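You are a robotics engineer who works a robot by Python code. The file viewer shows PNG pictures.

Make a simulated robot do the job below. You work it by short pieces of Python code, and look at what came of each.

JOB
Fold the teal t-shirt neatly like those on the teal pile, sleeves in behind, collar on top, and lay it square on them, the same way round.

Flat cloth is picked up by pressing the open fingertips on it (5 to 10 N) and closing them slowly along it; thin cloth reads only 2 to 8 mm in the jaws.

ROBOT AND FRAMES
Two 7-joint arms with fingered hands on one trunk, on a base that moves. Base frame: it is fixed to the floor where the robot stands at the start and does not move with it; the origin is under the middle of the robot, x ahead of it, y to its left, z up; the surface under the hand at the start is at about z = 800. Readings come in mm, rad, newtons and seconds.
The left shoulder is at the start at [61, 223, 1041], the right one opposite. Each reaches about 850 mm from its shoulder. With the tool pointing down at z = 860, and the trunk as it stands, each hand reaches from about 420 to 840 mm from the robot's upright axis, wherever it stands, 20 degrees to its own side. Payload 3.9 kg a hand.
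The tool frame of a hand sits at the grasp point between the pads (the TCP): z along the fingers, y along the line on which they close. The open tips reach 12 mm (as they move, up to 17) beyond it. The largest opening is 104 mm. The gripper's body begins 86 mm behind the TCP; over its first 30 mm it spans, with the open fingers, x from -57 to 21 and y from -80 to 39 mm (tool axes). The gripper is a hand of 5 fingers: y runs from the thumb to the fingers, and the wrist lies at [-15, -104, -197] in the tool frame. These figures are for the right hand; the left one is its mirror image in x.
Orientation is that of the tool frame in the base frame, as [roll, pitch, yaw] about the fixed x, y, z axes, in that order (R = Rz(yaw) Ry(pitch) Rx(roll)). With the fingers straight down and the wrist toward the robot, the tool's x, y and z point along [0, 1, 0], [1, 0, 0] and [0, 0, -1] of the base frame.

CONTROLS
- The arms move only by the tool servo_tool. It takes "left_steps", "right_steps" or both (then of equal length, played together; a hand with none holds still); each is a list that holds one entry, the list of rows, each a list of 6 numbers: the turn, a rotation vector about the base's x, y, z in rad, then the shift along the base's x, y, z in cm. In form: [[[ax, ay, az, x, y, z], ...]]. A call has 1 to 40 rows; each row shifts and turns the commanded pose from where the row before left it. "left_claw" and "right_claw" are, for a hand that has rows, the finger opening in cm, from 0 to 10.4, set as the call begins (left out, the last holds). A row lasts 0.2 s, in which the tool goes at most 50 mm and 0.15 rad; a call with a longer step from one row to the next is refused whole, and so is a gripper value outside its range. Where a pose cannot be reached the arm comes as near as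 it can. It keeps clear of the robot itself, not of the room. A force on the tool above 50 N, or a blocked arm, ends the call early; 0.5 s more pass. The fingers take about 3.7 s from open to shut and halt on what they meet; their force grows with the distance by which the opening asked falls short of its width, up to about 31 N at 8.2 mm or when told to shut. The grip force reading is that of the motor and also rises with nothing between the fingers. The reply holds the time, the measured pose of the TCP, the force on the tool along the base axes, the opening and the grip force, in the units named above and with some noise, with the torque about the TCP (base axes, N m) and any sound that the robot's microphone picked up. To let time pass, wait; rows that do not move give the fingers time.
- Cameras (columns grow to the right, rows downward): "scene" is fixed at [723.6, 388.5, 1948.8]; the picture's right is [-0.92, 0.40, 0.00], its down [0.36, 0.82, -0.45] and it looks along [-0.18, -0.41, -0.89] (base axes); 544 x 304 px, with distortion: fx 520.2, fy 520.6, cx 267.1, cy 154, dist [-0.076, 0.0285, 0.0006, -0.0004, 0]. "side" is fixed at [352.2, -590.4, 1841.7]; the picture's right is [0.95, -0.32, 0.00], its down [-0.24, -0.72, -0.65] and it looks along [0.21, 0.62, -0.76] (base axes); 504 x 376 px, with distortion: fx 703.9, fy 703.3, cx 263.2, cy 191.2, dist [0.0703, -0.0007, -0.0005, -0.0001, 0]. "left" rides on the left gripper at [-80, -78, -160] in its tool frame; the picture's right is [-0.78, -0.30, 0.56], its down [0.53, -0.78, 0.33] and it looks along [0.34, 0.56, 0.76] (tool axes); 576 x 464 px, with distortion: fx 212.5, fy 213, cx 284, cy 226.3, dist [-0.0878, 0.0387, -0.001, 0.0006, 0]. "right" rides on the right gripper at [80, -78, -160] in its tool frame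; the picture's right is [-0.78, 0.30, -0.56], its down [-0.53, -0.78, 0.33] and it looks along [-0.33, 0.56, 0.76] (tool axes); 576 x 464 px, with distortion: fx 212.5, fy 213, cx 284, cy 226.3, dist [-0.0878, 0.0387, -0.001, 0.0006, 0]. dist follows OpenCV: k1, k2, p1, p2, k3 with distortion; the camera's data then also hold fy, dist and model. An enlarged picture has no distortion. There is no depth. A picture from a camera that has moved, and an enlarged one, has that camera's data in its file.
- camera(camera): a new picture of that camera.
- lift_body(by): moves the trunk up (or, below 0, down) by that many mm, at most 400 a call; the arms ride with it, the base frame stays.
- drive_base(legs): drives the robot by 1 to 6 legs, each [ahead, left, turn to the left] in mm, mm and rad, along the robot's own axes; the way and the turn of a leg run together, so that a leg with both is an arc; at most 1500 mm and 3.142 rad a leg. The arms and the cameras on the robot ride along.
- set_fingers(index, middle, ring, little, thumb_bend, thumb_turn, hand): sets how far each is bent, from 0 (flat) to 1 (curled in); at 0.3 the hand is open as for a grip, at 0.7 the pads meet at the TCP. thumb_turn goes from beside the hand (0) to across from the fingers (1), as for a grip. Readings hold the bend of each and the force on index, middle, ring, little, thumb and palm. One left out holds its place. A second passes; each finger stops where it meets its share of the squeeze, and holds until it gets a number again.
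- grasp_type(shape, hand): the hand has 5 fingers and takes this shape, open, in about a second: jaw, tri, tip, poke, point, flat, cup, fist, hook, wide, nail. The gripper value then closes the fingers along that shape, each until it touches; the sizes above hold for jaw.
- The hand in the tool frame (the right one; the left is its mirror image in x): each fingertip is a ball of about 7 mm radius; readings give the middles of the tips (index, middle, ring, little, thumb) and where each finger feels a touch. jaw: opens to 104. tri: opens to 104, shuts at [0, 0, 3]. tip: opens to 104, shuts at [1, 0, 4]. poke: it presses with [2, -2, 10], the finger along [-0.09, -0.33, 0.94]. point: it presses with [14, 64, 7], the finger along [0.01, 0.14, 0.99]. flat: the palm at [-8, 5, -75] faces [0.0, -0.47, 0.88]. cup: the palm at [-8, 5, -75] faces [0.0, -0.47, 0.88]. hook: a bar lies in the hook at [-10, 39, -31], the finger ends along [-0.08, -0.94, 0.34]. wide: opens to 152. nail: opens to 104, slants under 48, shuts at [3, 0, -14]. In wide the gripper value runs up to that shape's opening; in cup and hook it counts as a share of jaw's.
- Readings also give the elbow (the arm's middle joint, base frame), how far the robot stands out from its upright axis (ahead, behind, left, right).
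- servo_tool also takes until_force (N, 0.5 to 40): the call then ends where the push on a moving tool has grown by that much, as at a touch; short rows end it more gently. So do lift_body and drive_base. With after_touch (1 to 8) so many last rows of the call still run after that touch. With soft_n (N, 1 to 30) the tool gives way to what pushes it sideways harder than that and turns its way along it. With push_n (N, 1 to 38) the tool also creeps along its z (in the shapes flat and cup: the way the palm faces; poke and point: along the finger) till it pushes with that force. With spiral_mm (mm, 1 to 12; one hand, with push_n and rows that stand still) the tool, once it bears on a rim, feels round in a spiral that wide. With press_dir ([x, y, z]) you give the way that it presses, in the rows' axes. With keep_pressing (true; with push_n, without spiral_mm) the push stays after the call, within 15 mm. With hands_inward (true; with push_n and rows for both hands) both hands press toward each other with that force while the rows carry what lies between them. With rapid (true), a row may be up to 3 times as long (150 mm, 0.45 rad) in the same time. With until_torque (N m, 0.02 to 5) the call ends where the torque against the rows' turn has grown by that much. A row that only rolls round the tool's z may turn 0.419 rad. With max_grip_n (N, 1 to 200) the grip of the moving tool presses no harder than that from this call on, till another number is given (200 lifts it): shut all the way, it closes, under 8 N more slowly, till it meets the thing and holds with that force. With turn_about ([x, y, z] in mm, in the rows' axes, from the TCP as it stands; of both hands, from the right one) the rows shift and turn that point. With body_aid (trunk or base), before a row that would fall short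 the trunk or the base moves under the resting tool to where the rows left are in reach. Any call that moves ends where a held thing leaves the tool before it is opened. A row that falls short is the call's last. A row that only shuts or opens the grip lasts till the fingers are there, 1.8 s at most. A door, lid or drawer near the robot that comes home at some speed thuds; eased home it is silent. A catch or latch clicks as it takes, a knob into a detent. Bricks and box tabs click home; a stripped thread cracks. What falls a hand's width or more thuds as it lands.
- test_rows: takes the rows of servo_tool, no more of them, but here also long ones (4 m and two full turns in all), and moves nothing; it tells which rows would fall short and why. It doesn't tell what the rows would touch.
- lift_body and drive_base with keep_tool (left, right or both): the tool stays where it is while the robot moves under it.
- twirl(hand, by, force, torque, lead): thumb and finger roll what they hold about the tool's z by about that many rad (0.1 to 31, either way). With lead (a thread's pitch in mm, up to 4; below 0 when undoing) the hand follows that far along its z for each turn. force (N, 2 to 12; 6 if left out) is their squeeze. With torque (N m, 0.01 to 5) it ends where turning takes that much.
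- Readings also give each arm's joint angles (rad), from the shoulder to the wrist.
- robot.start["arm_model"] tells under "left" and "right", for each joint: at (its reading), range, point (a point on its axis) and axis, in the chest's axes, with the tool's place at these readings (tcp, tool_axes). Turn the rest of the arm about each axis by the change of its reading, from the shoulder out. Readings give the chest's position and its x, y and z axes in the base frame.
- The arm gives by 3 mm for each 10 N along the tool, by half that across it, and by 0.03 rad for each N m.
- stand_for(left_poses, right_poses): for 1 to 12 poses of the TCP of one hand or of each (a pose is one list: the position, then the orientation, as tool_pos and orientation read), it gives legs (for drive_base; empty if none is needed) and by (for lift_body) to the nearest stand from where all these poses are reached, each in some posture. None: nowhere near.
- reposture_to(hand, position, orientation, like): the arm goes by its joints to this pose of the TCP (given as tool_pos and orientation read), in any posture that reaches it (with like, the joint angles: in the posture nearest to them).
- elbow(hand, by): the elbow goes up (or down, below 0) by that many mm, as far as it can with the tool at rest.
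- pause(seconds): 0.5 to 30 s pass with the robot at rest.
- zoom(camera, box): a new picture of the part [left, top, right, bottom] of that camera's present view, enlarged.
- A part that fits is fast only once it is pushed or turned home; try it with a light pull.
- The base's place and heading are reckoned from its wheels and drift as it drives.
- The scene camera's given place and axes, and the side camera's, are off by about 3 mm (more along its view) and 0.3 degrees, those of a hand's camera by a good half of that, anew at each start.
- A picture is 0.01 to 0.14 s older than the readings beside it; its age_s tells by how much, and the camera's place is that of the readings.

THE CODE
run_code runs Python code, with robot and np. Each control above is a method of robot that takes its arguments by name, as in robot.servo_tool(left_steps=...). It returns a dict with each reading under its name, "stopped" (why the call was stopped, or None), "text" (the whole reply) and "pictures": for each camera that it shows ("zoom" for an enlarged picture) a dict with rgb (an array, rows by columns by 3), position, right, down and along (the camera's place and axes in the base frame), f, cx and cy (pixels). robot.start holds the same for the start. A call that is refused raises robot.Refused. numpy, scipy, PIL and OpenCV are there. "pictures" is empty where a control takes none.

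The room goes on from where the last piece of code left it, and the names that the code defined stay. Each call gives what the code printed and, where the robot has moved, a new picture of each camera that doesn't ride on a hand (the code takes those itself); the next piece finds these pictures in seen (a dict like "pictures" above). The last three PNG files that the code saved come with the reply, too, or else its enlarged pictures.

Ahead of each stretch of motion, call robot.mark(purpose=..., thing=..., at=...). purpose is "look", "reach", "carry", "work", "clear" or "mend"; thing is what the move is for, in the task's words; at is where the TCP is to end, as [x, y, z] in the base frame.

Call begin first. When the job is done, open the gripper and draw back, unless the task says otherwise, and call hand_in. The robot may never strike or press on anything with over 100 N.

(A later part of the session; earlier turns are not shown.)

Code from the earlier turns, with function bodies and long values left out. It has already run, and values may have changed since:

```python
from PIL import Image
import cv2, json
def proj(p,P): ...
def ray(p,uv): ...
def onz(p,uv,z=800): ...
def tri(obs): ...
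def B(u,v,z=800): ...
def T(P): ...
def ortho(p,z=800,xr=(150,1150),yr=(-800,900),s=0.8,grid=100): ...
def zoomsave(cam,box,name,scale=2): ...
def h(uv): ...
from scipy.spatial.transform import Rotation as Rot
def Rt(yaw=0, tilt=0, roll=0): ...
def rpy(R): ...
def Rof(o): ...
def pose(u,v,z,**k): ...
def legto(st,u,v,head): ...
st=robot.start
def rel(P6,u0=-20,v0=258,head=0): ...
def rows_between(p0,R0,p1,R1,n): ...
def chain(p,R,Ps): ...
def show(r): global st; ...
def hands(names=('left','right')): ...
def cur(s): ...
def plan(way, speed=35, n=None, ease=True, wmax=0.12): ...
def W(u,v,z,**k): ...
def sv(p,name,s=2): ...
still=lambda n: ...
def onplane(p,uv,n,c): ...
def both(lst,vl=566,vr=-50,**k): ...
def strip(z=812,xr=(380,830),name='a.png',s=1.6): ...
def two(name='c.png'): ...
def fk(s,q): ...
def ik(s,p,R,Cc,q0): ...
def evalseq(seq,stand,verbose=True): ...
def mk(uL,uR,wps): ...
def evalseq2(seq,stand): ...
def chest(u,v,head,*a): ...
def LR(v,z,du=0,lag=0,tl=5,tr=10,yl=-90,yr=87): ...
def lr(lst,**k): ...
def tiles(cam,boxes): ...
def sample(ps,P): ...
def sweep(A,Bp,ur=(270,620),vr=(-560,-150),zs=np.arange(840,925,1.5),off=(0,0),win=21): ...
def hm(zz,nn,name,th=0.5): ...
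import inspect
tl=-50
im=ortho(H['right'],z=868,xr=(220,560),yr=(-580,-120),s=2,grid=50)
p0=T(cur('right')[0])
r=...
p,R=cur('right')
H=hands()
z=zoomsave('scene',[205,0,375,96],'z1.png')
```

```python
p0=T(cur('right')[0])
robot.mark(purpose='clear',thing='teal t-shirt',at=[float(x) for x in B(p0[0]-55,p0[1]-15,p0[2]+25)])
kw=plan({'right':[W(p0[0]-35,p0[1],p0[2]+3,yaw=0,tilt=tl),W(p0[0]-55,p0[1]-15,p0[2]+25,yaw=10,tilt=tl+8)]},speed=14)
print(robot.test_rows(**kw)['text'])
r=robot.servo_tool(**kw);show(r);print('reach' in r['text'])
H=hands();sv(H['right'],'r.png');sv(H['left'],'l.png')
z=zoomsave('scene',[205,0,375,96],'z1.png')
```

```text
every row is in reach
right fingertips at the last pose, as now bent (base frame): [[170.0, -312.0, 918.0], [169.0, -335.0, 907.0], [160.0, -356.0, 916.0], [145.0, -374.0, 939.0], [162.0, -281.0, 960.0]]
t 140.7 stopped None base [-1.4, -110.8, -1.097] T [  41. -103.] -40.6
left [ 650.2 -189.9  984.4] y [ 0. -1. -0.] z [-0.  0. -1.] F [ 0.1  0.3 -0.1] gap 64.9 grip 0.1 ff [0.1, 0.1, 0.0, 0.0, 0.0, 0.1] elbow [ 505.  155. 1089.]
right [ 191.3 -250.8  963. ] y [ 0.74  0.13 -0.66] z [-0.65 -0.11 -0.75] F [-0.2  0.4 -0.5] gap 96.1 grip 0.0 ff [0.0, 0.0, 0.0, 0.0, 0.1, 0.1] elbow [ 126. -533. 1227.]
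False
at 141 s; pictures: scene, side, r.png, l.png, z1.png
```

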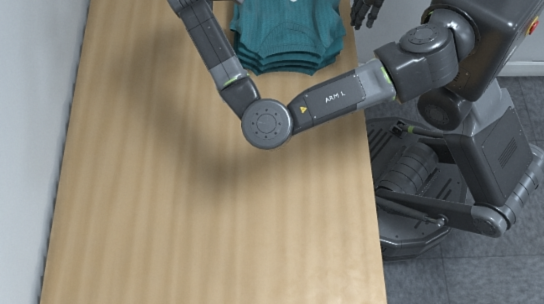

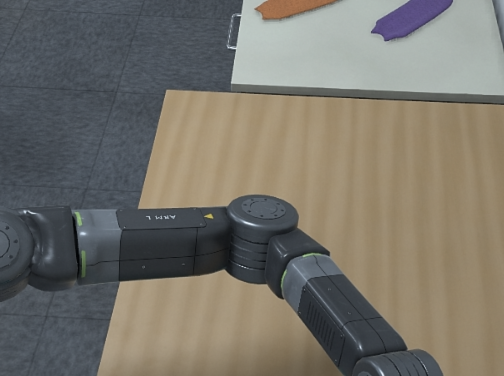

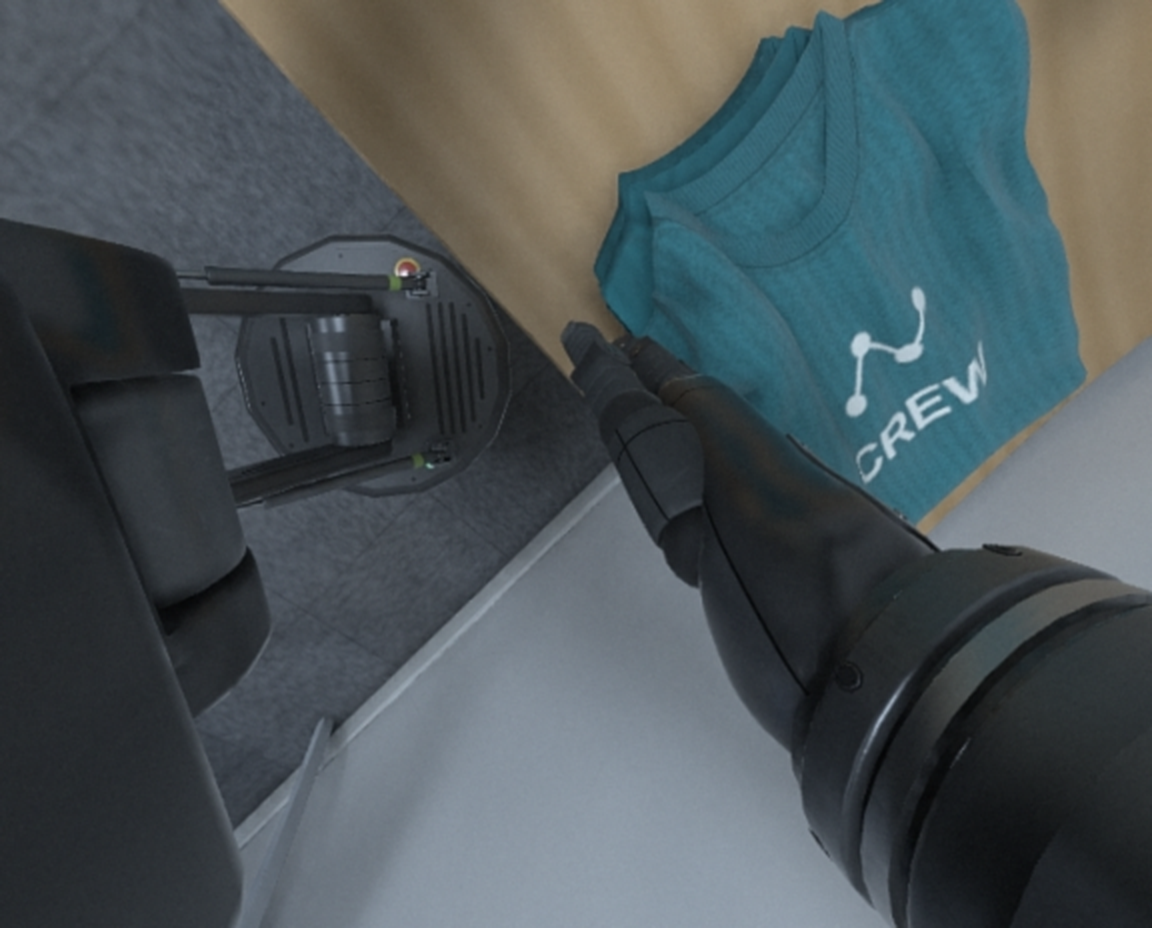

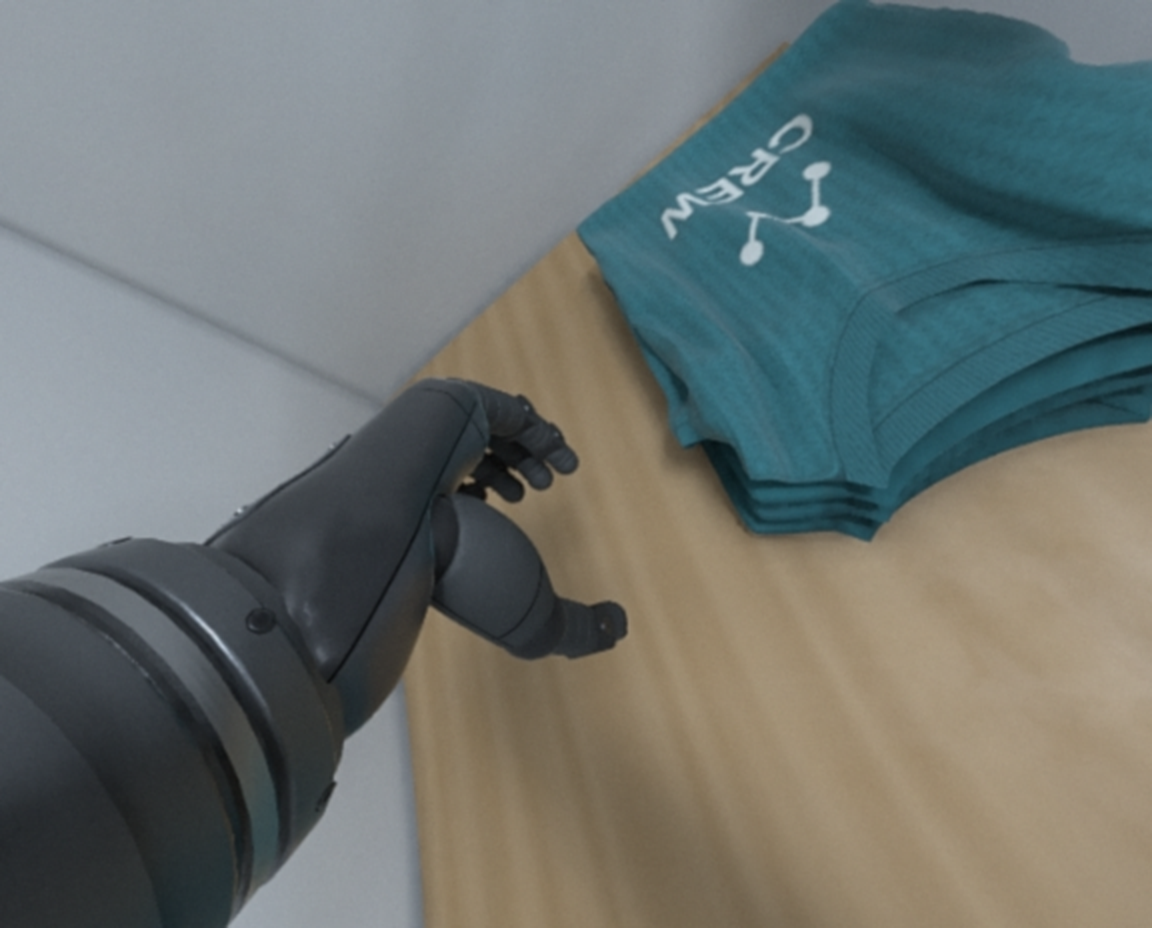

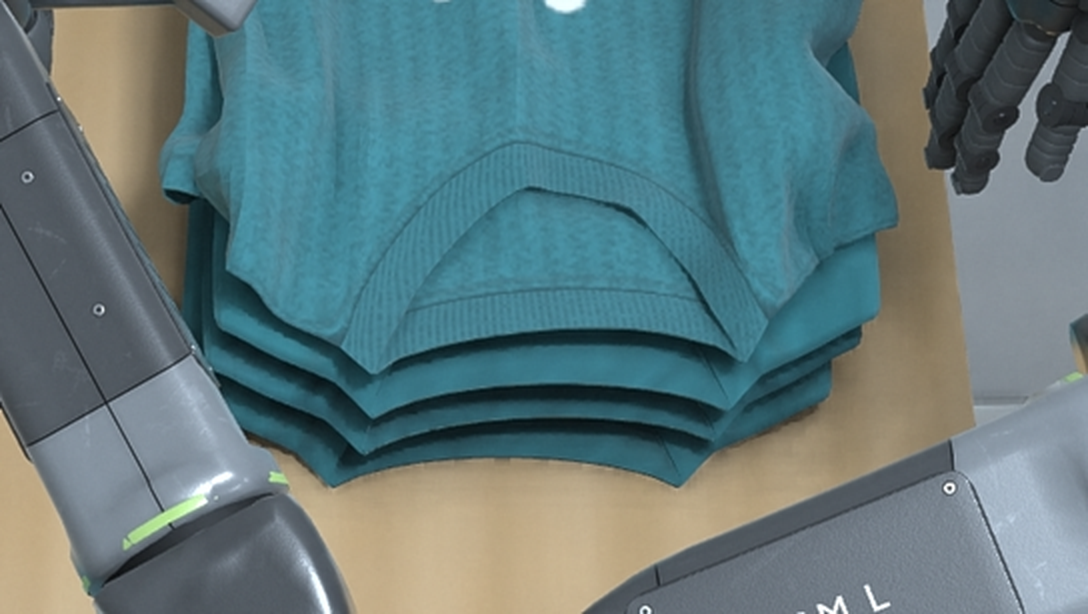

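```python
zr=robot.zoom(camera='right',box=[280,0,560,280])['pictures']['zoom']
zl=robot.zoom(camera='left',box=[280,0,576,280])['pictures']['zoom']
zs=robot.zoom(camera='scene',box=[205,0,375,96])['pictures']['zoom']
print(zr['rgb'].shape,zl['rgb'].shape)
from scipy.ndimage import gaussian_filter as gf, uniform_filter as uf
def og(p,z,xr=(270,630),yr=(-570,-140),s=1.0):
    im=np.array(ortho(p,z=z,xr=xr,yr=yr,s=s,grid=0)).astype(float)
    g=im[...,1]
    return g-gf(g,5),(im.sum(-1)>5)
def sweep(pa,pb,zsx=np.arange(846,925,1.5),w=9):
    S=[]
    for zq in zsx:
        a,ma=og(pa,zq);b,mb=og(pb,zq)
        a=gf(a,1.0);b=gf(b,1.0)
        n=gf(a*b,w)/np.sqrt(gf(a*a,w)*gf(b*b,w)+1e-3)
        n[~(ma&mb)]=-1
        S.append(n)
    S=np.array(S);return zsx[S.argmax(0)],S.max(0)
outs=[]
for pa,pb in ((zr,zs),(zr,zl),(zl,zs)):
    zm,sc=sweep(pa,pb)
    c=cv2.applyColorMap(np.clip((zm-850)/70*255,0,255).astype(np.uint8),cv2.COLORMAP_JET)[...,::-1].copy()
    c[sc<0.45]=0;outs.append(c)
    print('--');
    for uu in range(590,290,-20):
        print(uu,[int(zm[630-uu,-140-vv]) if sc[630-uu,-140-vv]>0.45 else 0 for vv in range(-200,-540,-30)])
Image.fromarray(np.hstack(outs)).save('hm.png')
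sv(zr,'zr.png');sv(zl,'zl.png')
```

```text
(461, 576, 3) (461, 576, 3)
--
590 [0, 0, 903, 888, 886, 858, 0, 0, 0, 0, 0, 0]
570 [850, 0, 0, 0, 0, 856, 0, 0, 0, 0, 0, 0]
550 [865, 885, 0, 0, 0, 0, 0, 0, 0, 0, 0, 0]
530 [880, 0, 0, 894, 0, 0, 0, 0, 0, 0, 0, 0]
510 [0, 850, 856, 853, 874, 0, 0, 0, 0, 0, 0, 0]
490 [0, 850, 847, 0, 885, 0, 0, 0, 0, 0, 0, 0]
470 [0, 0, 0, 0, 0, 0, 0, 0, 0, 0, 0, 0]
450 [886, 0, 0, 918, 0, 0, 0, 0, 0, 0, 0, 0]
430 [883, 0, 0, 858, 0, 0, 0, 0, 0, 0, 0, 0]
410 [879, 0, 0, 0, 873, 0, 0, 0, 0, 0, 0, 0]
390 [874, 0, 883, 885, 885, 0, 0, 0, 0, 0, 0, 0]
370 [873, 888, 886, 886, 886, 856, 0, 0, 0, 0, 0, 0]
350 [0, 0, 0, 889, 0, 0, 0, 0, 0, 0, 0, 0]
330 [0, 0, 0, 0, 0, 0, 0, 0, 0, 0, 0, 0]
310 [0, 0, 883, 0, 892, 856, 0, 0, 0, 0, 0, 0]
--
590 [0, 0, 0, 901, 849, 852, 918, 915, 889, 0, 0, 876]
570 [856, 0, 0, 0, 0, 895, 0, 0, 0, 0, 0, 0]
550 [871, 0, 0, 0, 895, 0, 0, 0, 0, 0, 0, 852]
530 [873, 0, 0, 879, 897, 897, 0, 0, 870, 870, 859, 886]
510 [858, 861, 0, 856, 0, 870, 871, 0, 0, 861, 859, 0]
490 [846, 858, 0, 0, 879, 871, 0, 0, 0, 876, 0, 885]
470 [0, 0, 864, 0, 0, 874, 877, 0, 868, 868, 0, 883]
450 [876, 0, 0, 0, 0, 868, 867, 0, 0, 859, 898, 888]
430 [870, 0, 868, 0, 0, 867, 865, 865, 886, 861, 859, 882]
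410 [862, 0, 868, 865, 876, 865, 864, 865, 0, 859, 0, 0]
390 [862, 861, 846, 874, 876, 876, 864, 865, 0, 0, 0, 0]
370 [0, 0, 882, 895, 0, 0, 0, 0, 0, 864, 0, 0]
350 [0, 856, 847, 864, 0, 0, 0, 0, 0, 0, 0, 0]
330 [0, 859, 0, 0, 922, 924, 0, 0, 0, 0, 0, 0]
310 [0, 0, 0, 0, 0, 0, 0, 0, 0, 0, 0, 0]
--
590 [921, 924, 919, 885, 847, 0, 0, 0, 0, 0, 0, 0]
570 [918, 846, 0, 0, 0, 0, 0, 0, 0, 0, 0, 0]
550 [918, 0, 861, 861, 0, 0, 0, 0, 0, 0, 0, 0]
530 [0, 0, 859, 855, 852, 0, 0, 0, 0, 0, 0, 0]
510 [924, 874, 0, 861, 852, 846, 0, 0, 0, 0, 0, 0]
490 [0, 874, 901, 898, 0, 847, 0, 0, 0, 0, 0, 0]
470 [882, 0, 0, 0, 0, 0, 0, 0, 0, 0, 0, 0]
450 [883, 0, 0, 0, 0, 0, 0, 0, 0, 0, 0, 0]
430 [885, 0, 0, 924, 0, 0, 0, 0, 0, 0, 0, 0]
410 [0, 0, 0, 0, 0, 853, 0, 0, 0, 0, 0, 0]
390 [0, 0, 0, 858, 859, 862, 0, 0, 0, 0, 0, 0]
370 [0, 0, 874, 855, 859, 864, 0, 0, 0, 0, 0, 0]
350 [846, 868, 0, 0, 0, 0, 0, 0, 0, 0, 0, 0]
330 [0, 0, 0, 0, 0, 0, 0, 0, 0, 0, 0, 0]
310 [0, 0, 0, 0, 0, 0, 0, 0, 0, 0, 0, 0]
at 141 s; pictures: hm.png, zr.png, zl.png
```

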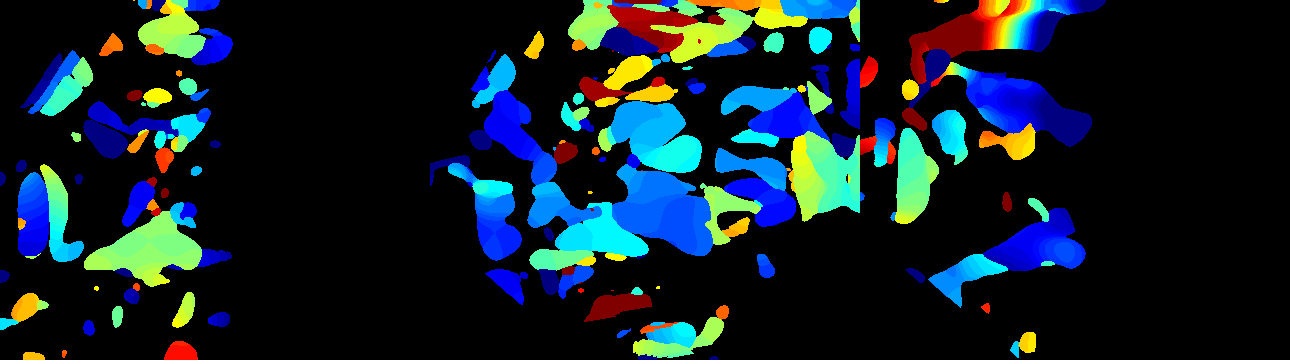

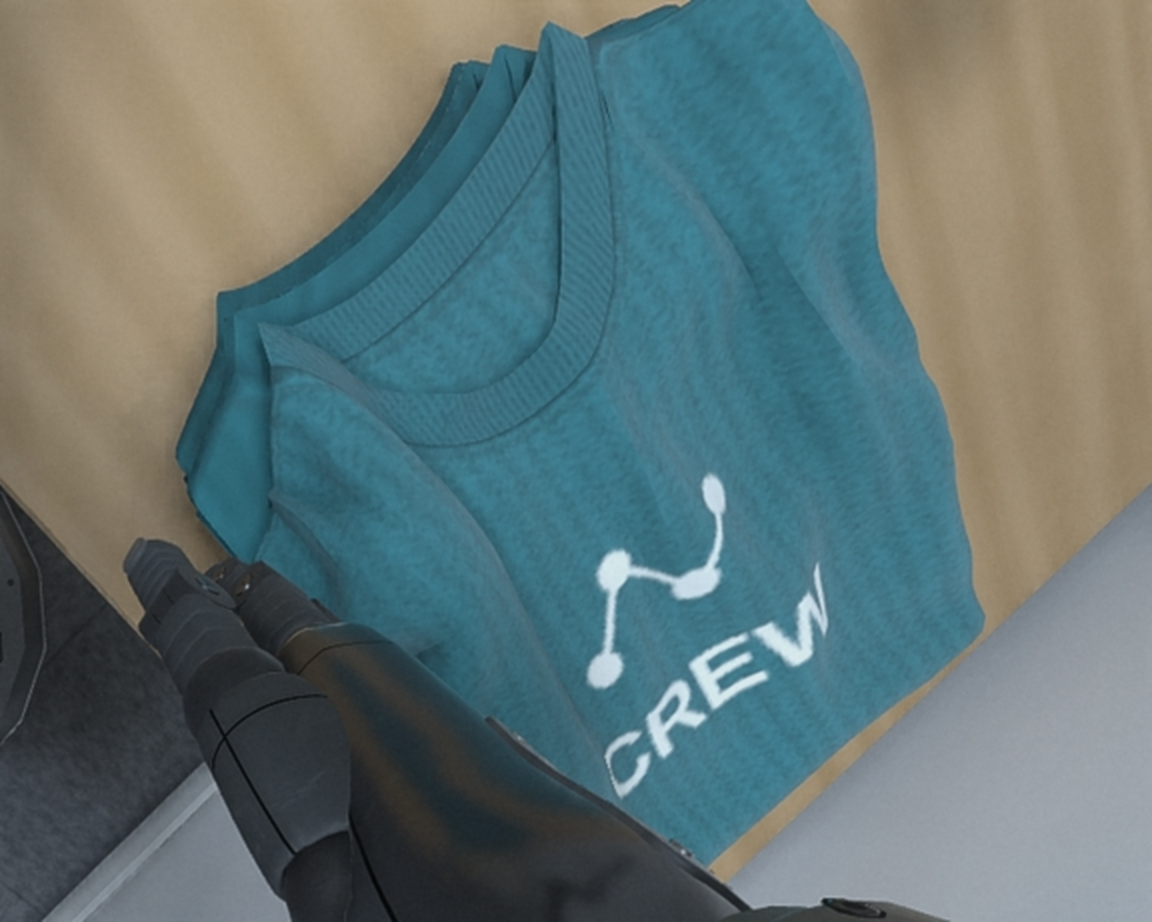

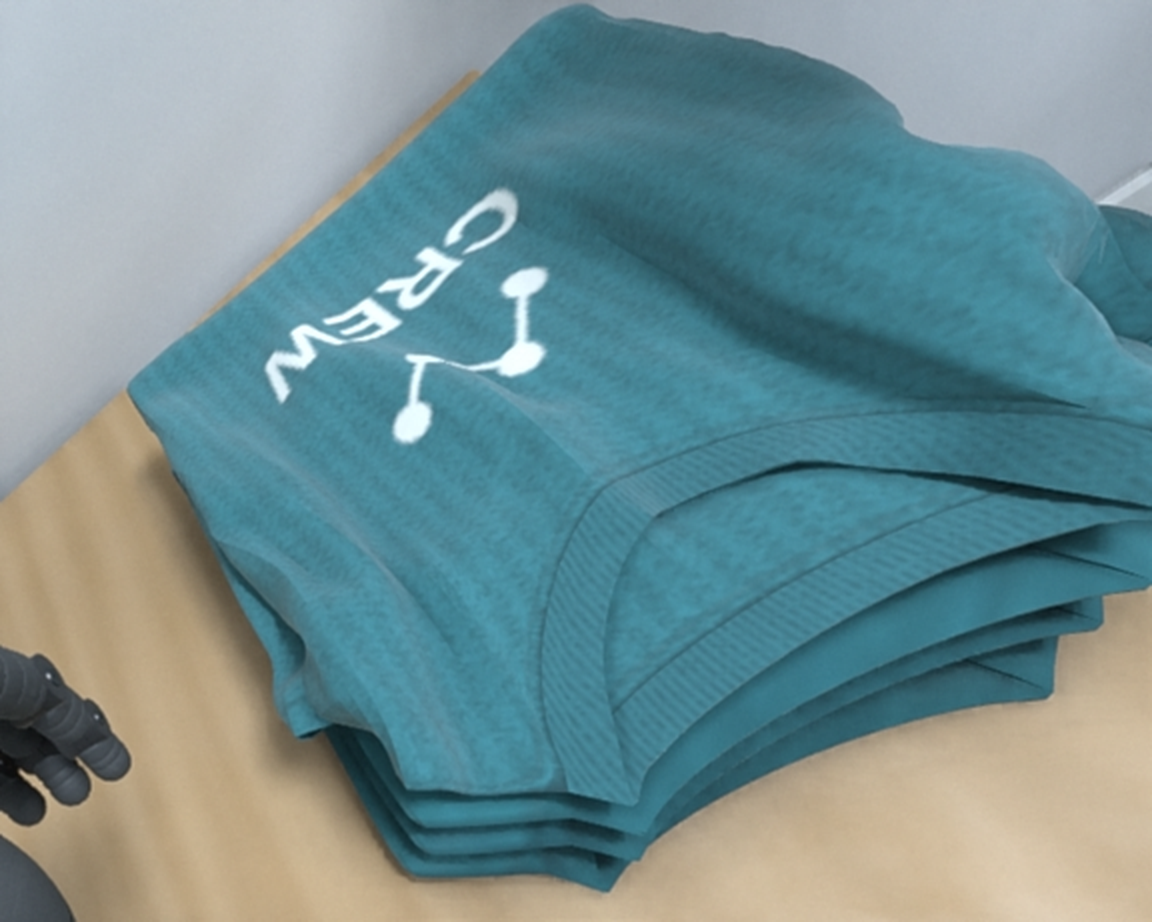

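```python
def og2(p,z,xr=(270,630),yr=(-570,-140),s=1.0):
    im=np.array(ortho(p,z=z,xr=xr,yr=yr,s=s,grid=0)).astype(float)
    g=np.log(im[...,1]+5)
    teal=(im[...,1]>im[...,0]*1.25)|(im.min(-1)>170)
    d=gf(g,0.9)-gf(g,3.0)
    d=d/np.sqrt(gf(d*d,4)+1e-5)
    return d*teal,teal
zsx=np.arange(848,925,1.0)
def vol(p): return [og2(p,zq) for zq in zsx]
Vr,Vl,Vs=vol(zr),vol(zl),vol(zs)
def score(Va,Vb,sh,w=7):
    S=[]
    for (a,ma),(b,mb) in zip(Va,Vb):
        b=np.roll(b,sh,(0,1))
        S.append(cv2.GaussianBlur((a*b).astype(np.float32),(0,0),w))
    return np.array(S)
res={}
for nm,Va,Vb,ax in (('rl',Vr,Vl,1),('rs',Vr,Vs,0)):
    best=[]
    for d in range(-9,10):
        sh=(0,d) if ax==1 else (d,0)
        S=score(Va,Vb,sh); best.append((np.mean(S.max(0)[40:320,60:380]**2),d))
    print(nm,[(round(float(a),3),d) for a,d in best])
    d=max(best)[1];sh=(0,d) if ax==1 else (d,0)
    S=score(Va,Vb,sh);res[nm]=(zsx[S.argmax(0)],S.max(0))
outs=[]
for nm,(zm,sc) in res.items():
    c=cv2.applyColorMap(np.clip((zm-850)/70*255,0,255).astype(np.uint8),cv2.COLORMAP_JET)[...,::-1].copy()
    c[sc<0.3]=0;outs.append(c);print(nm)
    for uu in range(590,290,-15):
        print(uu,[int(zm[630-uu,-140-vv]) if sc[630-uu,-140-vv]>0.3 else 0 for vv in range(-200,-540,-30)])
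Image.fromarray(np.hstack(outs)).save('hm.png')
```

```text
rl [(0.105, -9), (0.103, -8), (0.104, -7), (0.11, -6), (0.13, -5), (0.16, -4), (0.185, -3), (0.16, -2), (0.124, -1), (0.112, 0), (0.108, 1), (0.108, 2), (0.111, 3), (0.113, 4), (0.109, 5), (0.104, 6), (0.102, 7), (0.103, 8), (0.104, 9)]
rs [(0.06, -9), (0.06, -8), (0.061, -7), (0.061, -6), (0.062, -5), (0.062, -4), (0.062, -3), (0.062, -2), (0.063, -1), (0.063, 0), (0.064, 1), (0.065, 2), (0.065, 3), (0.066, 4), (0.066, 5), (0.067, 6), (0.067, 7), (0.068, 8), (0.068, 9)]
rl
590 [0, 0, 0, 0, 848, 852, 0, 0, 0, 0, 0, 0]
575 [0, 0, 0, 0, 0, 0, 0, 878, 0, 0, 0, 878]
560 [0, 0, 0, 0, 0, 0, 889, 887, 886, 0, 853, 877]
545 [0, 0, 0, 0, 895, 896, 888, 0, 850, 871, 871, 877]
530 [859, 862, 874, 879, 918, 871, 872, 875, 871, 869, 870, 877]
515 [859, 862, 0, 877, 871, 869, 871, 875, 886, 870, 870, 876]
500 [859, 0, 873, 876, 870, 869, 871, 876, 878, 860, 872, 876]
485 [857, 861, 873, 875, 871, 871, 0, 878, 0, 874, 873, 875]
470 [856, 857, 0, 875, 898, 859, 879, 0, 0, 865, 892, 872]
455 [848, 0, 924, 891, 855, 0, 0, 0, 861, 860, 860, 869]
440 [856, 859, 863, 920, 0, 866, 866, 862, 860, 859, 859, 868]
425 [856, 858, 863, 865, 866, 866, 866, 865, 864, 859, 859, 866]
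410 [856, 910, 864, 866, 867, 865, 865, 865, 864, 859, 859, 851]
395 [856, 860, 864, 866, 866, 865, 864, 865, 864, 860, 860, 0]
380 [861, 0, 882, 883, 893, 875, 0, 867, 907, 861, 0, 0]
365 [0, 0, 882, 863, 868, 868, 857, 0, 0, 0, 0, 0]
350 [0, 853, 848, 849, 868, 897, 0, 0, 0, 0, 0, 0]
335 [0, 0, 861, 0, 859, 880, 0, 0, 0, 0, 0, 0]
320 [0, 0, 0, 0, 0, 0, 0, 0, 0, 0, 0, 0]
305 [0, 0, 0, 0, 0, 0, 0, 0, 0, 0, 0, 0]
rs
590 [0, 0, 0, 0, 0, 0, 0, 0, 0, 0, 0, 0]
575 [0, 0, 0, 0, 0, 866, 0, 0, 0, 0, 0, 0]
560 [0, 0, 0, 0, 0, 0, 0, 0, 0, 0, 0, 0]
545 [0, 0, 0, 863, 889, 0, 0, 0, 0, 0, 0, 0]
530 [0, 0, 0, 901, 889, 0, 0, 0, 0, 0, 0, 0]
515 [0, 865, 0, 901, 874, 0, 0, 0, 0, 0, 0, 0]
500 [0, 866, 906, 898, 871, 871, 0, 0, 0, 0, 0, 0]
485 [0, 862, 917, 886, 893, 856, 0, 0, 0, 0, 0, 0]
470 [0, 0, 0, 915, 904, 855, 0, 0, 0, 0, 0, 0]
455 [0, 0, 920, 916, 881, 881, 0, 0, 0, 0, 0, 0]
440 [889, 0, 0, 917, 859, 0, 0, 0, 0, 0, 0, 0]
425 [885, 0, 0, 912, 870, 0, 0, 0, 0, 0, 0, 0]
410 [883, 875, 894, 896, 883, 867, 0, 0, 0, 0, 0, 0]
395 [0, 0, 867, 909, 853, 866, 0, 0, 0, 0, 0, 0]
380 [881, 0, 896, 897, 868, 866, 0, 0, 0, 0, 0, 0]
365 [881, 0, 897, 915, 900, 868, 0, 0, 0, 0, 0, 0]
350 [872, 860, 880, 904, 867, 0, 0, 0, 0, 0, 0, 0]
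335 [868, 906, 897, 858, 865, 0, 0, 0, 0, 0, 0, 0]
320 [872, 875, 870, 0, 902, 0, 0, 0, 0, 0, 0, 0]
305 [0, 891, 0, 0, 0, 0, 0, 0, 0, 0, 0, 0]
at 141 s; pictures: hm.png
```

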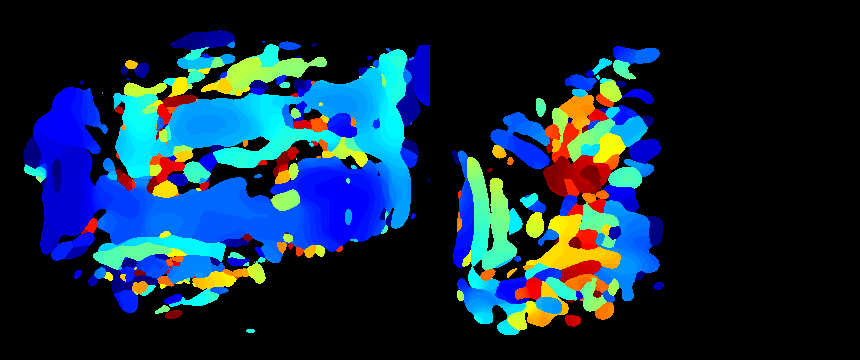

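```python
for uv in ((585,5),(700,33),(800,58),(880,100),(903,125),(1020,152),(1090,200)):
    d=T(ray(zl,h(uv)));o=T(zl['position'])
    print(uv,[(o+d*(uu-o[0])/d[0]).round().tolist() for uu in (320,335,350)])
print(o)
for uv in ((860,70),(877,240),(915,330),(950,430),(985,620)):
    d=T(ray(zr,h(uv)));o=T(zr['position'])
    print(uv,[(o+d*(uu-o[0])/d[0]).round().tolist() for uu in (550,565,580)])
```

```text
(585, 5) [[320.0, -489.0, 901.0], [335.0, -466.0, 916.0], [350.0, -443.0, 931.0]]
(700, 33) [[320.0, -420.0, 901.0], [335.0, -402.0, 916.0], [350.0, -383.0, 931.0]]
(800, 58) [[320.0, -373.0, 901.0], [335.0, -357.0, 916.0], [350.0, -341.0, 930.0]]
(880, 100) [[320.0, -339.0, 894.0], [335.0, -325.0, 909.0], [350.0, -311.0, 924.0]]
(903, 125) [[320.0, -328.0, 888.0], [335.0, -315.0, 904.0], [350.0, -302.0, 919.0]]
(1020, 152) [[320.0, -290.0, 890.0], [335.0, -279.0, 905.0], [350.0, -269.0, 921.0]]
(1090, 200) [[320.0, -266.0, 882.0], [335.0, -257.0, 898.0], [350.0, -248.0, 914.0]]
[ 569.37925721 -112.78041256 1145.8       ]
(860, 70) [[550.0, -251.0, 915.0], [565.0, -255.0, 905.0], [580.0, -259.0, 895.0]]
(877, 240) [[550.0, -308.0, 907.0], [565.0, -315.0, 896.0], [580.0, -322.0, 886.0]]
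(915, 330) [[550.0, -348.0, 909.0], [565.0, -357.0, 899.0], [580.0, -365.0, 889.0]]
(950, 430) [[550.0, -396.0, 911.0], [565.0, -407.0, 901.0], [580.0, -417.0, 890.0]]
(985, 620) [[550.0, -505.0, 903.0], [565.0, -520.0, 893.0], [580.0, -536.0, 882.0]]
at 141 s; pictures: none, as the robot has not moved
```

```python
Cc=(np.array(st['chest position']),np.array(st['chest axes']).T)
def patpose(side,cu,cv,zs_,yaw,tilt=27):
    R=Rt(yaw=yaw,tilt=tilt)
    x=-12 if side=='right' else 12
    c=np.array([x,50,-42.])   # middle of the flat hand's underside, tool frame
    return (B(cu,cv,zs_)-R@c,R)
def chk(side,way):
    q=np.array(st[side+'_joint angles'])
    for p,R in way:
        q,e,m,pts=ik(side,p,R,Cc,q);print('  ',T(p).round(),'err',round(e,1),'m',round(m,2),q.round(2),'elb',T(pts[3]).round(),'wr',T(pts[5]).round())
for yw in (20,40,60):
    way=[patpose('right',315,-330,965,yw*0.7,tilt=0),patpose('right',338,-390,930,yw),patpose('right',338,-390,868,yw)]
    print(yw);chk('right',way)
    print(robot.test_rows(**plan({'right':way}))['text'])
```

```text
20
   [ 264. -330.  923.] err 0.0 m 0.12 [ 1.41  0.73 -1.54  2.4   0.94 -1.14  0.81] elb [ -24. -607. 1112.] wr [ 166. -370. 1120.]
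   [ 310. -387.  870.] err 0.0 m 0.35 [ 0.81  0.94 -1.23  2.16  0.81 -0.43  0.23] elb [-136. -578. 1018.] wr [ 143. -464.  998.]
   [ 310. -387.  808.] err 0.0 m 0.48 [ 0.55  0.85 -1.08  2.03  0.9  -0.39 -0.07] elb [-147. -545.  968.] wr [ 143. -464.  936.]
every row is in reach
right fingertips at the last pose, as now bent (base frame): [[214.0, -467.0, 874.0], [225.0, -491.0, 873.0], [214.0, -512.0, 873.0], [188.0, -532.0, 871.0], [171.0, -436.0, 876.0]]
40
   [ 265. -343.  923.] err 0.0 m 0.21 [ 1.34  0.78 -1.44  2.31  1.17 -1.04  0.36] elb [ -44. -608. 1099.] wr [ 180. -405. 1120.]
   [ 311. -397.  870.] err 0.1 m 0.59 [ 0.78  0.86 -1.05  1.93  1.79 -0.67 -0.86] elb [-119. -572. 1002.] wr [ 180. -526.  998.]
   [ 311. -397.  808.] err 0.0 m 0.71 [ 0.51  0.72 -0.82  1.8   1.69 -0.79 -1.01] elb [-122. -528.  942.] wr [ 180. -526.  936.]
every row is in reach
right fingertips at the last pose, as now bent (base frame): [[204.0, -452.0, 874.0], [222.0, -470.0, 873.0], [219.0, -494.0, 873.0], [201.0, -522.0, 871.0], [152.0, -438.0, 876.0]]
60
   [ 270. -355.  923.] err 0.0 m 0.33 [ 1.28  0.78 -1.34  2.19  1.42 -1.05 -0.08] elb [ -47. -605. 1086.] wr [ 202. -436. 1120.]
   [ 315. -406.  870.] err 0.0 m 0.78 [ 0.72  0.62 -0.78  1.64  1.89 -1.23 -1.19] elb [ -63. -544.  959.] wr [ 236. -572.  998.]
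   [ 315. -406.  808.] err 0.0 m 0.77 [ 0.63  0.56 -0.76  1.52  1.85 -1.23 -1.34] elb [ -62. -522.  934.] wr [ 236. -572.  936.]
every row is in reach
right fingertips at the last pose, as now bent (base frame): [[189.0, -441.0, 874.0], [212.0, -452.0, 873.0], [217.0, -475.0, 872.0], [210.0, -508.0, 871.0], [135.0, -445.0, 876.0]]
at 141 s; pictures: scene, side
```

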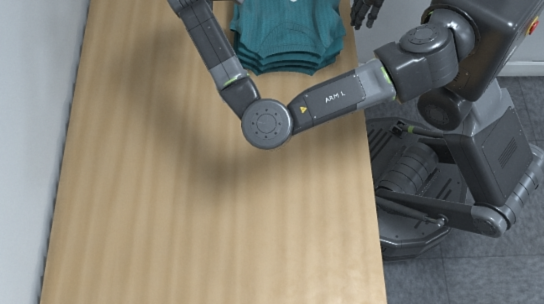

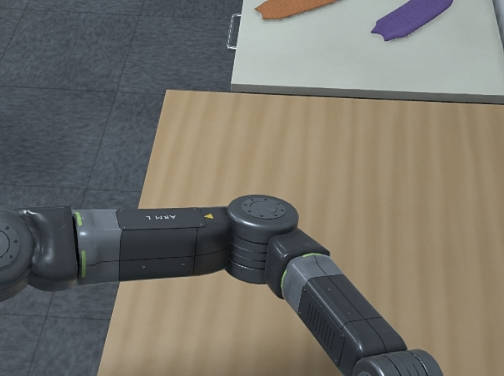

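```python
yw=50
pe=patpose('right',340,-385,860,yw)
robot.mark(purpose='work',thing='teal t-shirt (pat the near edge flat)',at=[float(x) for x in pe[0]])
way=[patpose('right',310,-320,985,yw*0.6,tilt=-8),patpose('right',336,-380,945,yw),patpose('right',340,-385,893,yw)]
kw=plan({'right':way})
p,R=cur('right');tips=np.array(st['right_fingertips'])
for row in kw['right_steps'][0]:
    R=Rot.from_rotvec(row[:3]).as_matrix()@R;p=p+np.array(row[3:])*10
    print(T(p+R@tips[1]).round(),end=' ')
t=robot.test_rows(**kw)['text'];print(t)
if 'every row is in reach' in t:
    r=robot.servo_tool(**kw);show(r);print('reach' in r['text'])
    if r['stopped'] is None and np.linalg.norm(cur('right')[0]-way[-1][0])<8:
        r=robot.servo_tool(**plan({'right':[patpose('right',342,-385,852,yw)]},speed=5,ease=False),until_force=5);show(r)
p,R=cur('right');print([T(p+R@np.array(t)).round().tolist() for t in st['right_fingertips']])
H=hands();sv(H['right'],'r.png')
zl2=zoomsave('left',[280,0,576,280],'zl.png')
z=zoomsave('scene',[205,0,375,96],'z1.png')
```

```text
[ 289. -249.  910.] [ 300. -256.  915.] [ 314. -264.  924.] [ 327. -273.  932.] [ 338. -280.  939.] [ 347. -287.  947.] [ 355. -293.  954.] [ 361. -299.  960.] [ 367. -305.  964.] [ 373. -312.  965.] [ 376. -319.  964.] [ 377. -325.  960.] [ 376. -331.  954.] [ 376. -335.  936.] [ 378. -338.  911.] [ 378. -338.  898.] every row is in reach
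right fingertips at the last pose, as now bent (base frame): [[200.0, -442.0, 899.0], [221.0, -457.0, 898.0], [223.0, -481.0, 898.0], [209.0, -511.0, 896.0], [147.0, -437.0, 901.0]]
t 144.3 stopped None base [-1.4, -110.8, -1.097] T [  41. -103.] -40.6
left [ 650.  -189.9  984.9] y [ 0. -1. -0.] z [-0.  0. -1.] F [0.4 0.1 0. ] gap 64.9 grip 0.0 ff [0.0, 0.1, 0.0, 0.0, 0.1, 0.0] elbow [ 505.  155. 1088.]
right [ 313.6 -397.5  832.9] y [0.57 0.68 0.45] z [ 0.29  0.35 -0.89] F [-0.3 -0.5  0. ] gap 96.1 grip 0.0 ff [0.0, 0.0, 0.0, 0.1, 0.1, 0.0] elbow [ -87. -590. 1028.]
False
t 146.4 stopped stopped in row 8 (right hand): the force on the tool changed by as much as was asked; the commanded pose now lies on the row's line, as far along as the tool got base [-1.4, -110.8, -1.097] T [  41. -103.] -40.6
left [ 649.9 -189.8  984.6] y [ 0. -1. -0.] z [-0.  0. -1.] F [ 0.3  0.  -0.1] gap 64.9 grip 0.0 ff [0.0, 0.0, 0.1, 0.1, 0.1, 0.1] elbow [ 505.  155. 1088.]
right [ 316.5 -396.1  810.8] y [0.57 0.68 0.46] z [ 0.3   0.35 -0.89] F [-0.4 -0.8  5. ] gap 0.0 grip 0.1 ff [0.0, 0.0, 0.0, 0.1, 0.0, 0.0] elbow [ -85. -582. 1011.]
[[354.0, -331.0, 876.0], [380.0, -338.0, 877.0], [390.0, -360.0, 877.0], [389.0, -392.0, 873.0], [304.0, -348.0, 878.0]]
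at 148 s; pictures: scene, side, r.png, zl.png, z1.png
```

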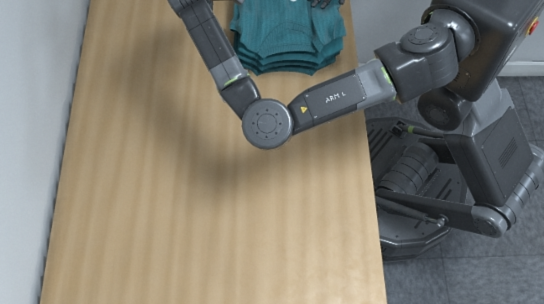

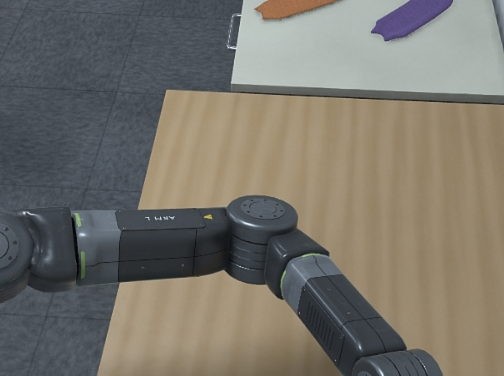

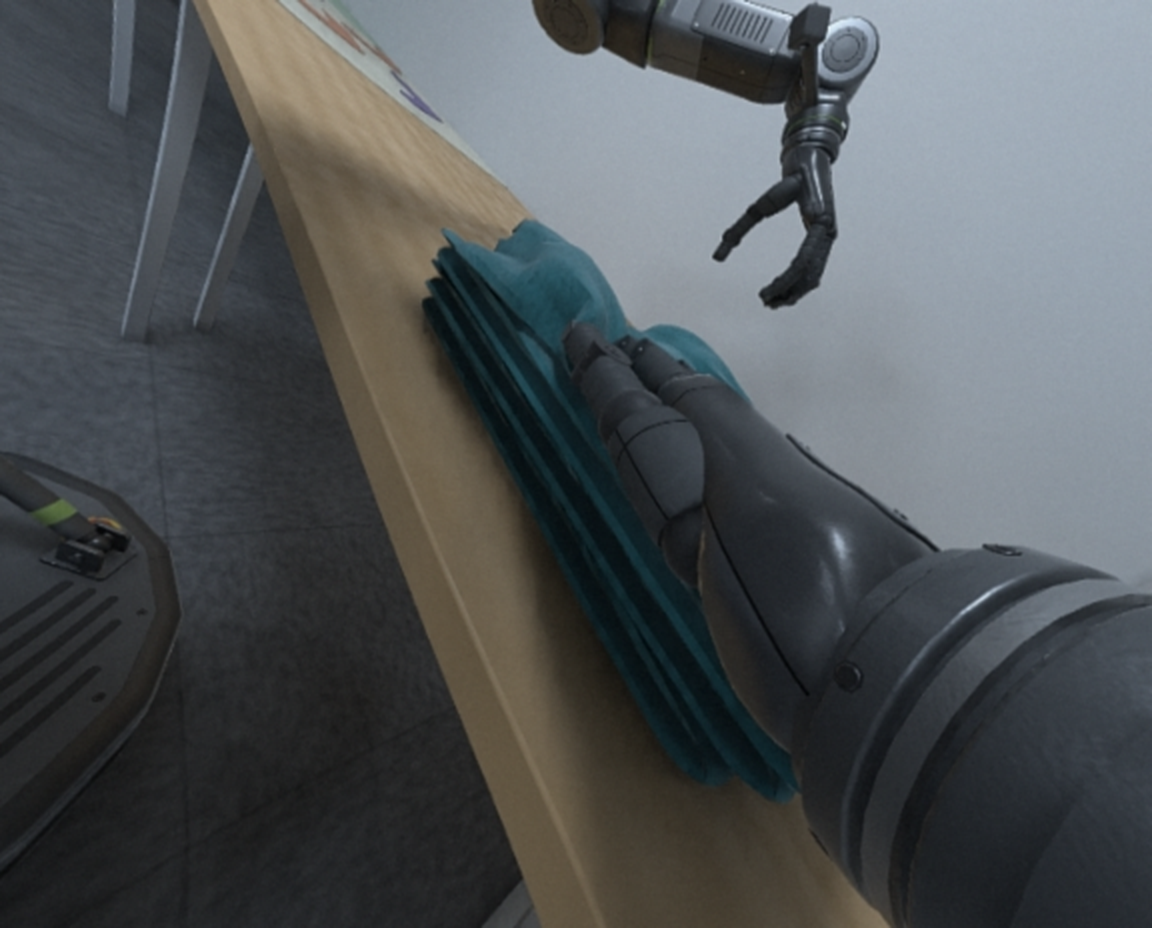

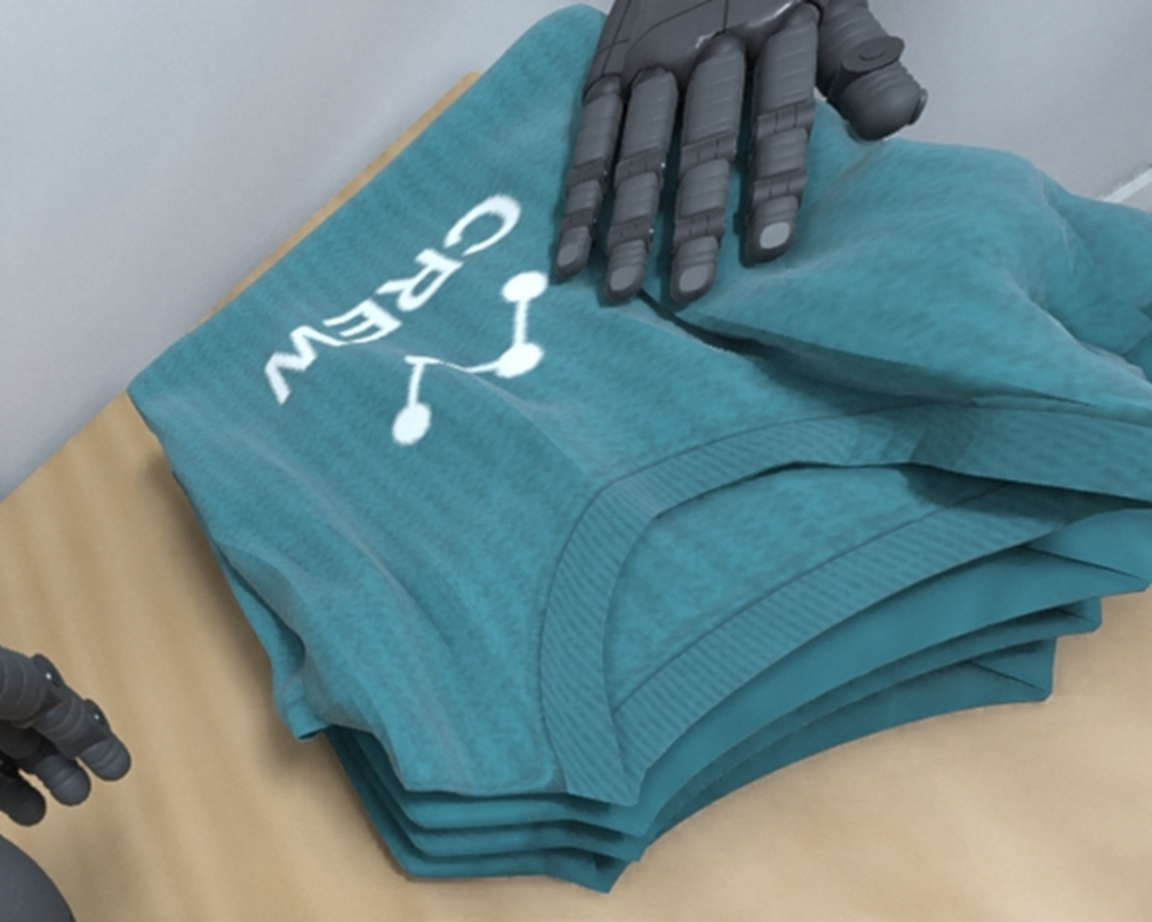

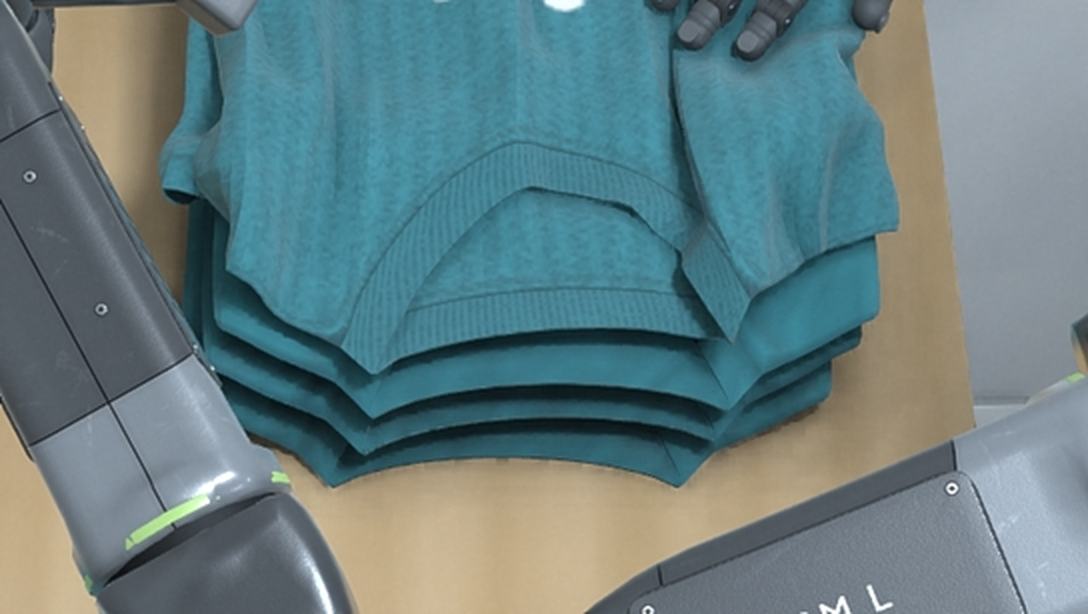

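```python
pe=patpose('right',290,-400,965,yw)
robot.mark(purpose='clear',thing='teal t-shirt',at=[float(x) for x in pe[0]])
kw=plan({'right':[patpose('right',337,-385,885,yw),patpose('right',325,-388,925,yw),pe]},speed=18)
t=robot.test_rows(**kw)['text'];print(t)
r=robot.servo_tool(**kw);show(r);print('reach' in r['text'])
H=hands();sv(H['right'],'r.png')
zl2=zoomsave('left',[280,0,576,280],'zl.png')
z=zoomsave('scene',[205,0,375,96],'z1.png')
```

```text
every row is in reach
right fingertips at the last pose, as now bent (base frame): [[149.0, -436.0, 967.0], [169.0, -451.0, 968.0], [171.0, -475.0, 968.0], [157.0, -506.0, 963.0], [95.0, -431.0, 970.0]]
t 150.2 stopped None base [-1.4, -110.8, -1.097] T [  41. -103.] -40.6
left [ 649.7 -190.1  984.9] y [ 0. -1. -0.] z [-0.  0. -1.] F [0.3 0.1 0. ] gap 64.9 grip 0.1 ff [0.0, 0.0, 0.0, 0.0, 0.0, 0.0] elbow [ 505.  155. 1088.]
right [ 263.2 -412.7  903. ] y [0.58 0.69 0.44] z [ 0.28  0.34 -0.9 ] F [-0.2 -0.5 -0.1] gap 96.1 grip 0.0 ff [0.0, 0.0, 0.0, 0.0, 0.1, 0.1] elbow [-141. -600. 1070.]
False
at 150 s; pictures: scene, side, r.png, zl.png, z1.png
```

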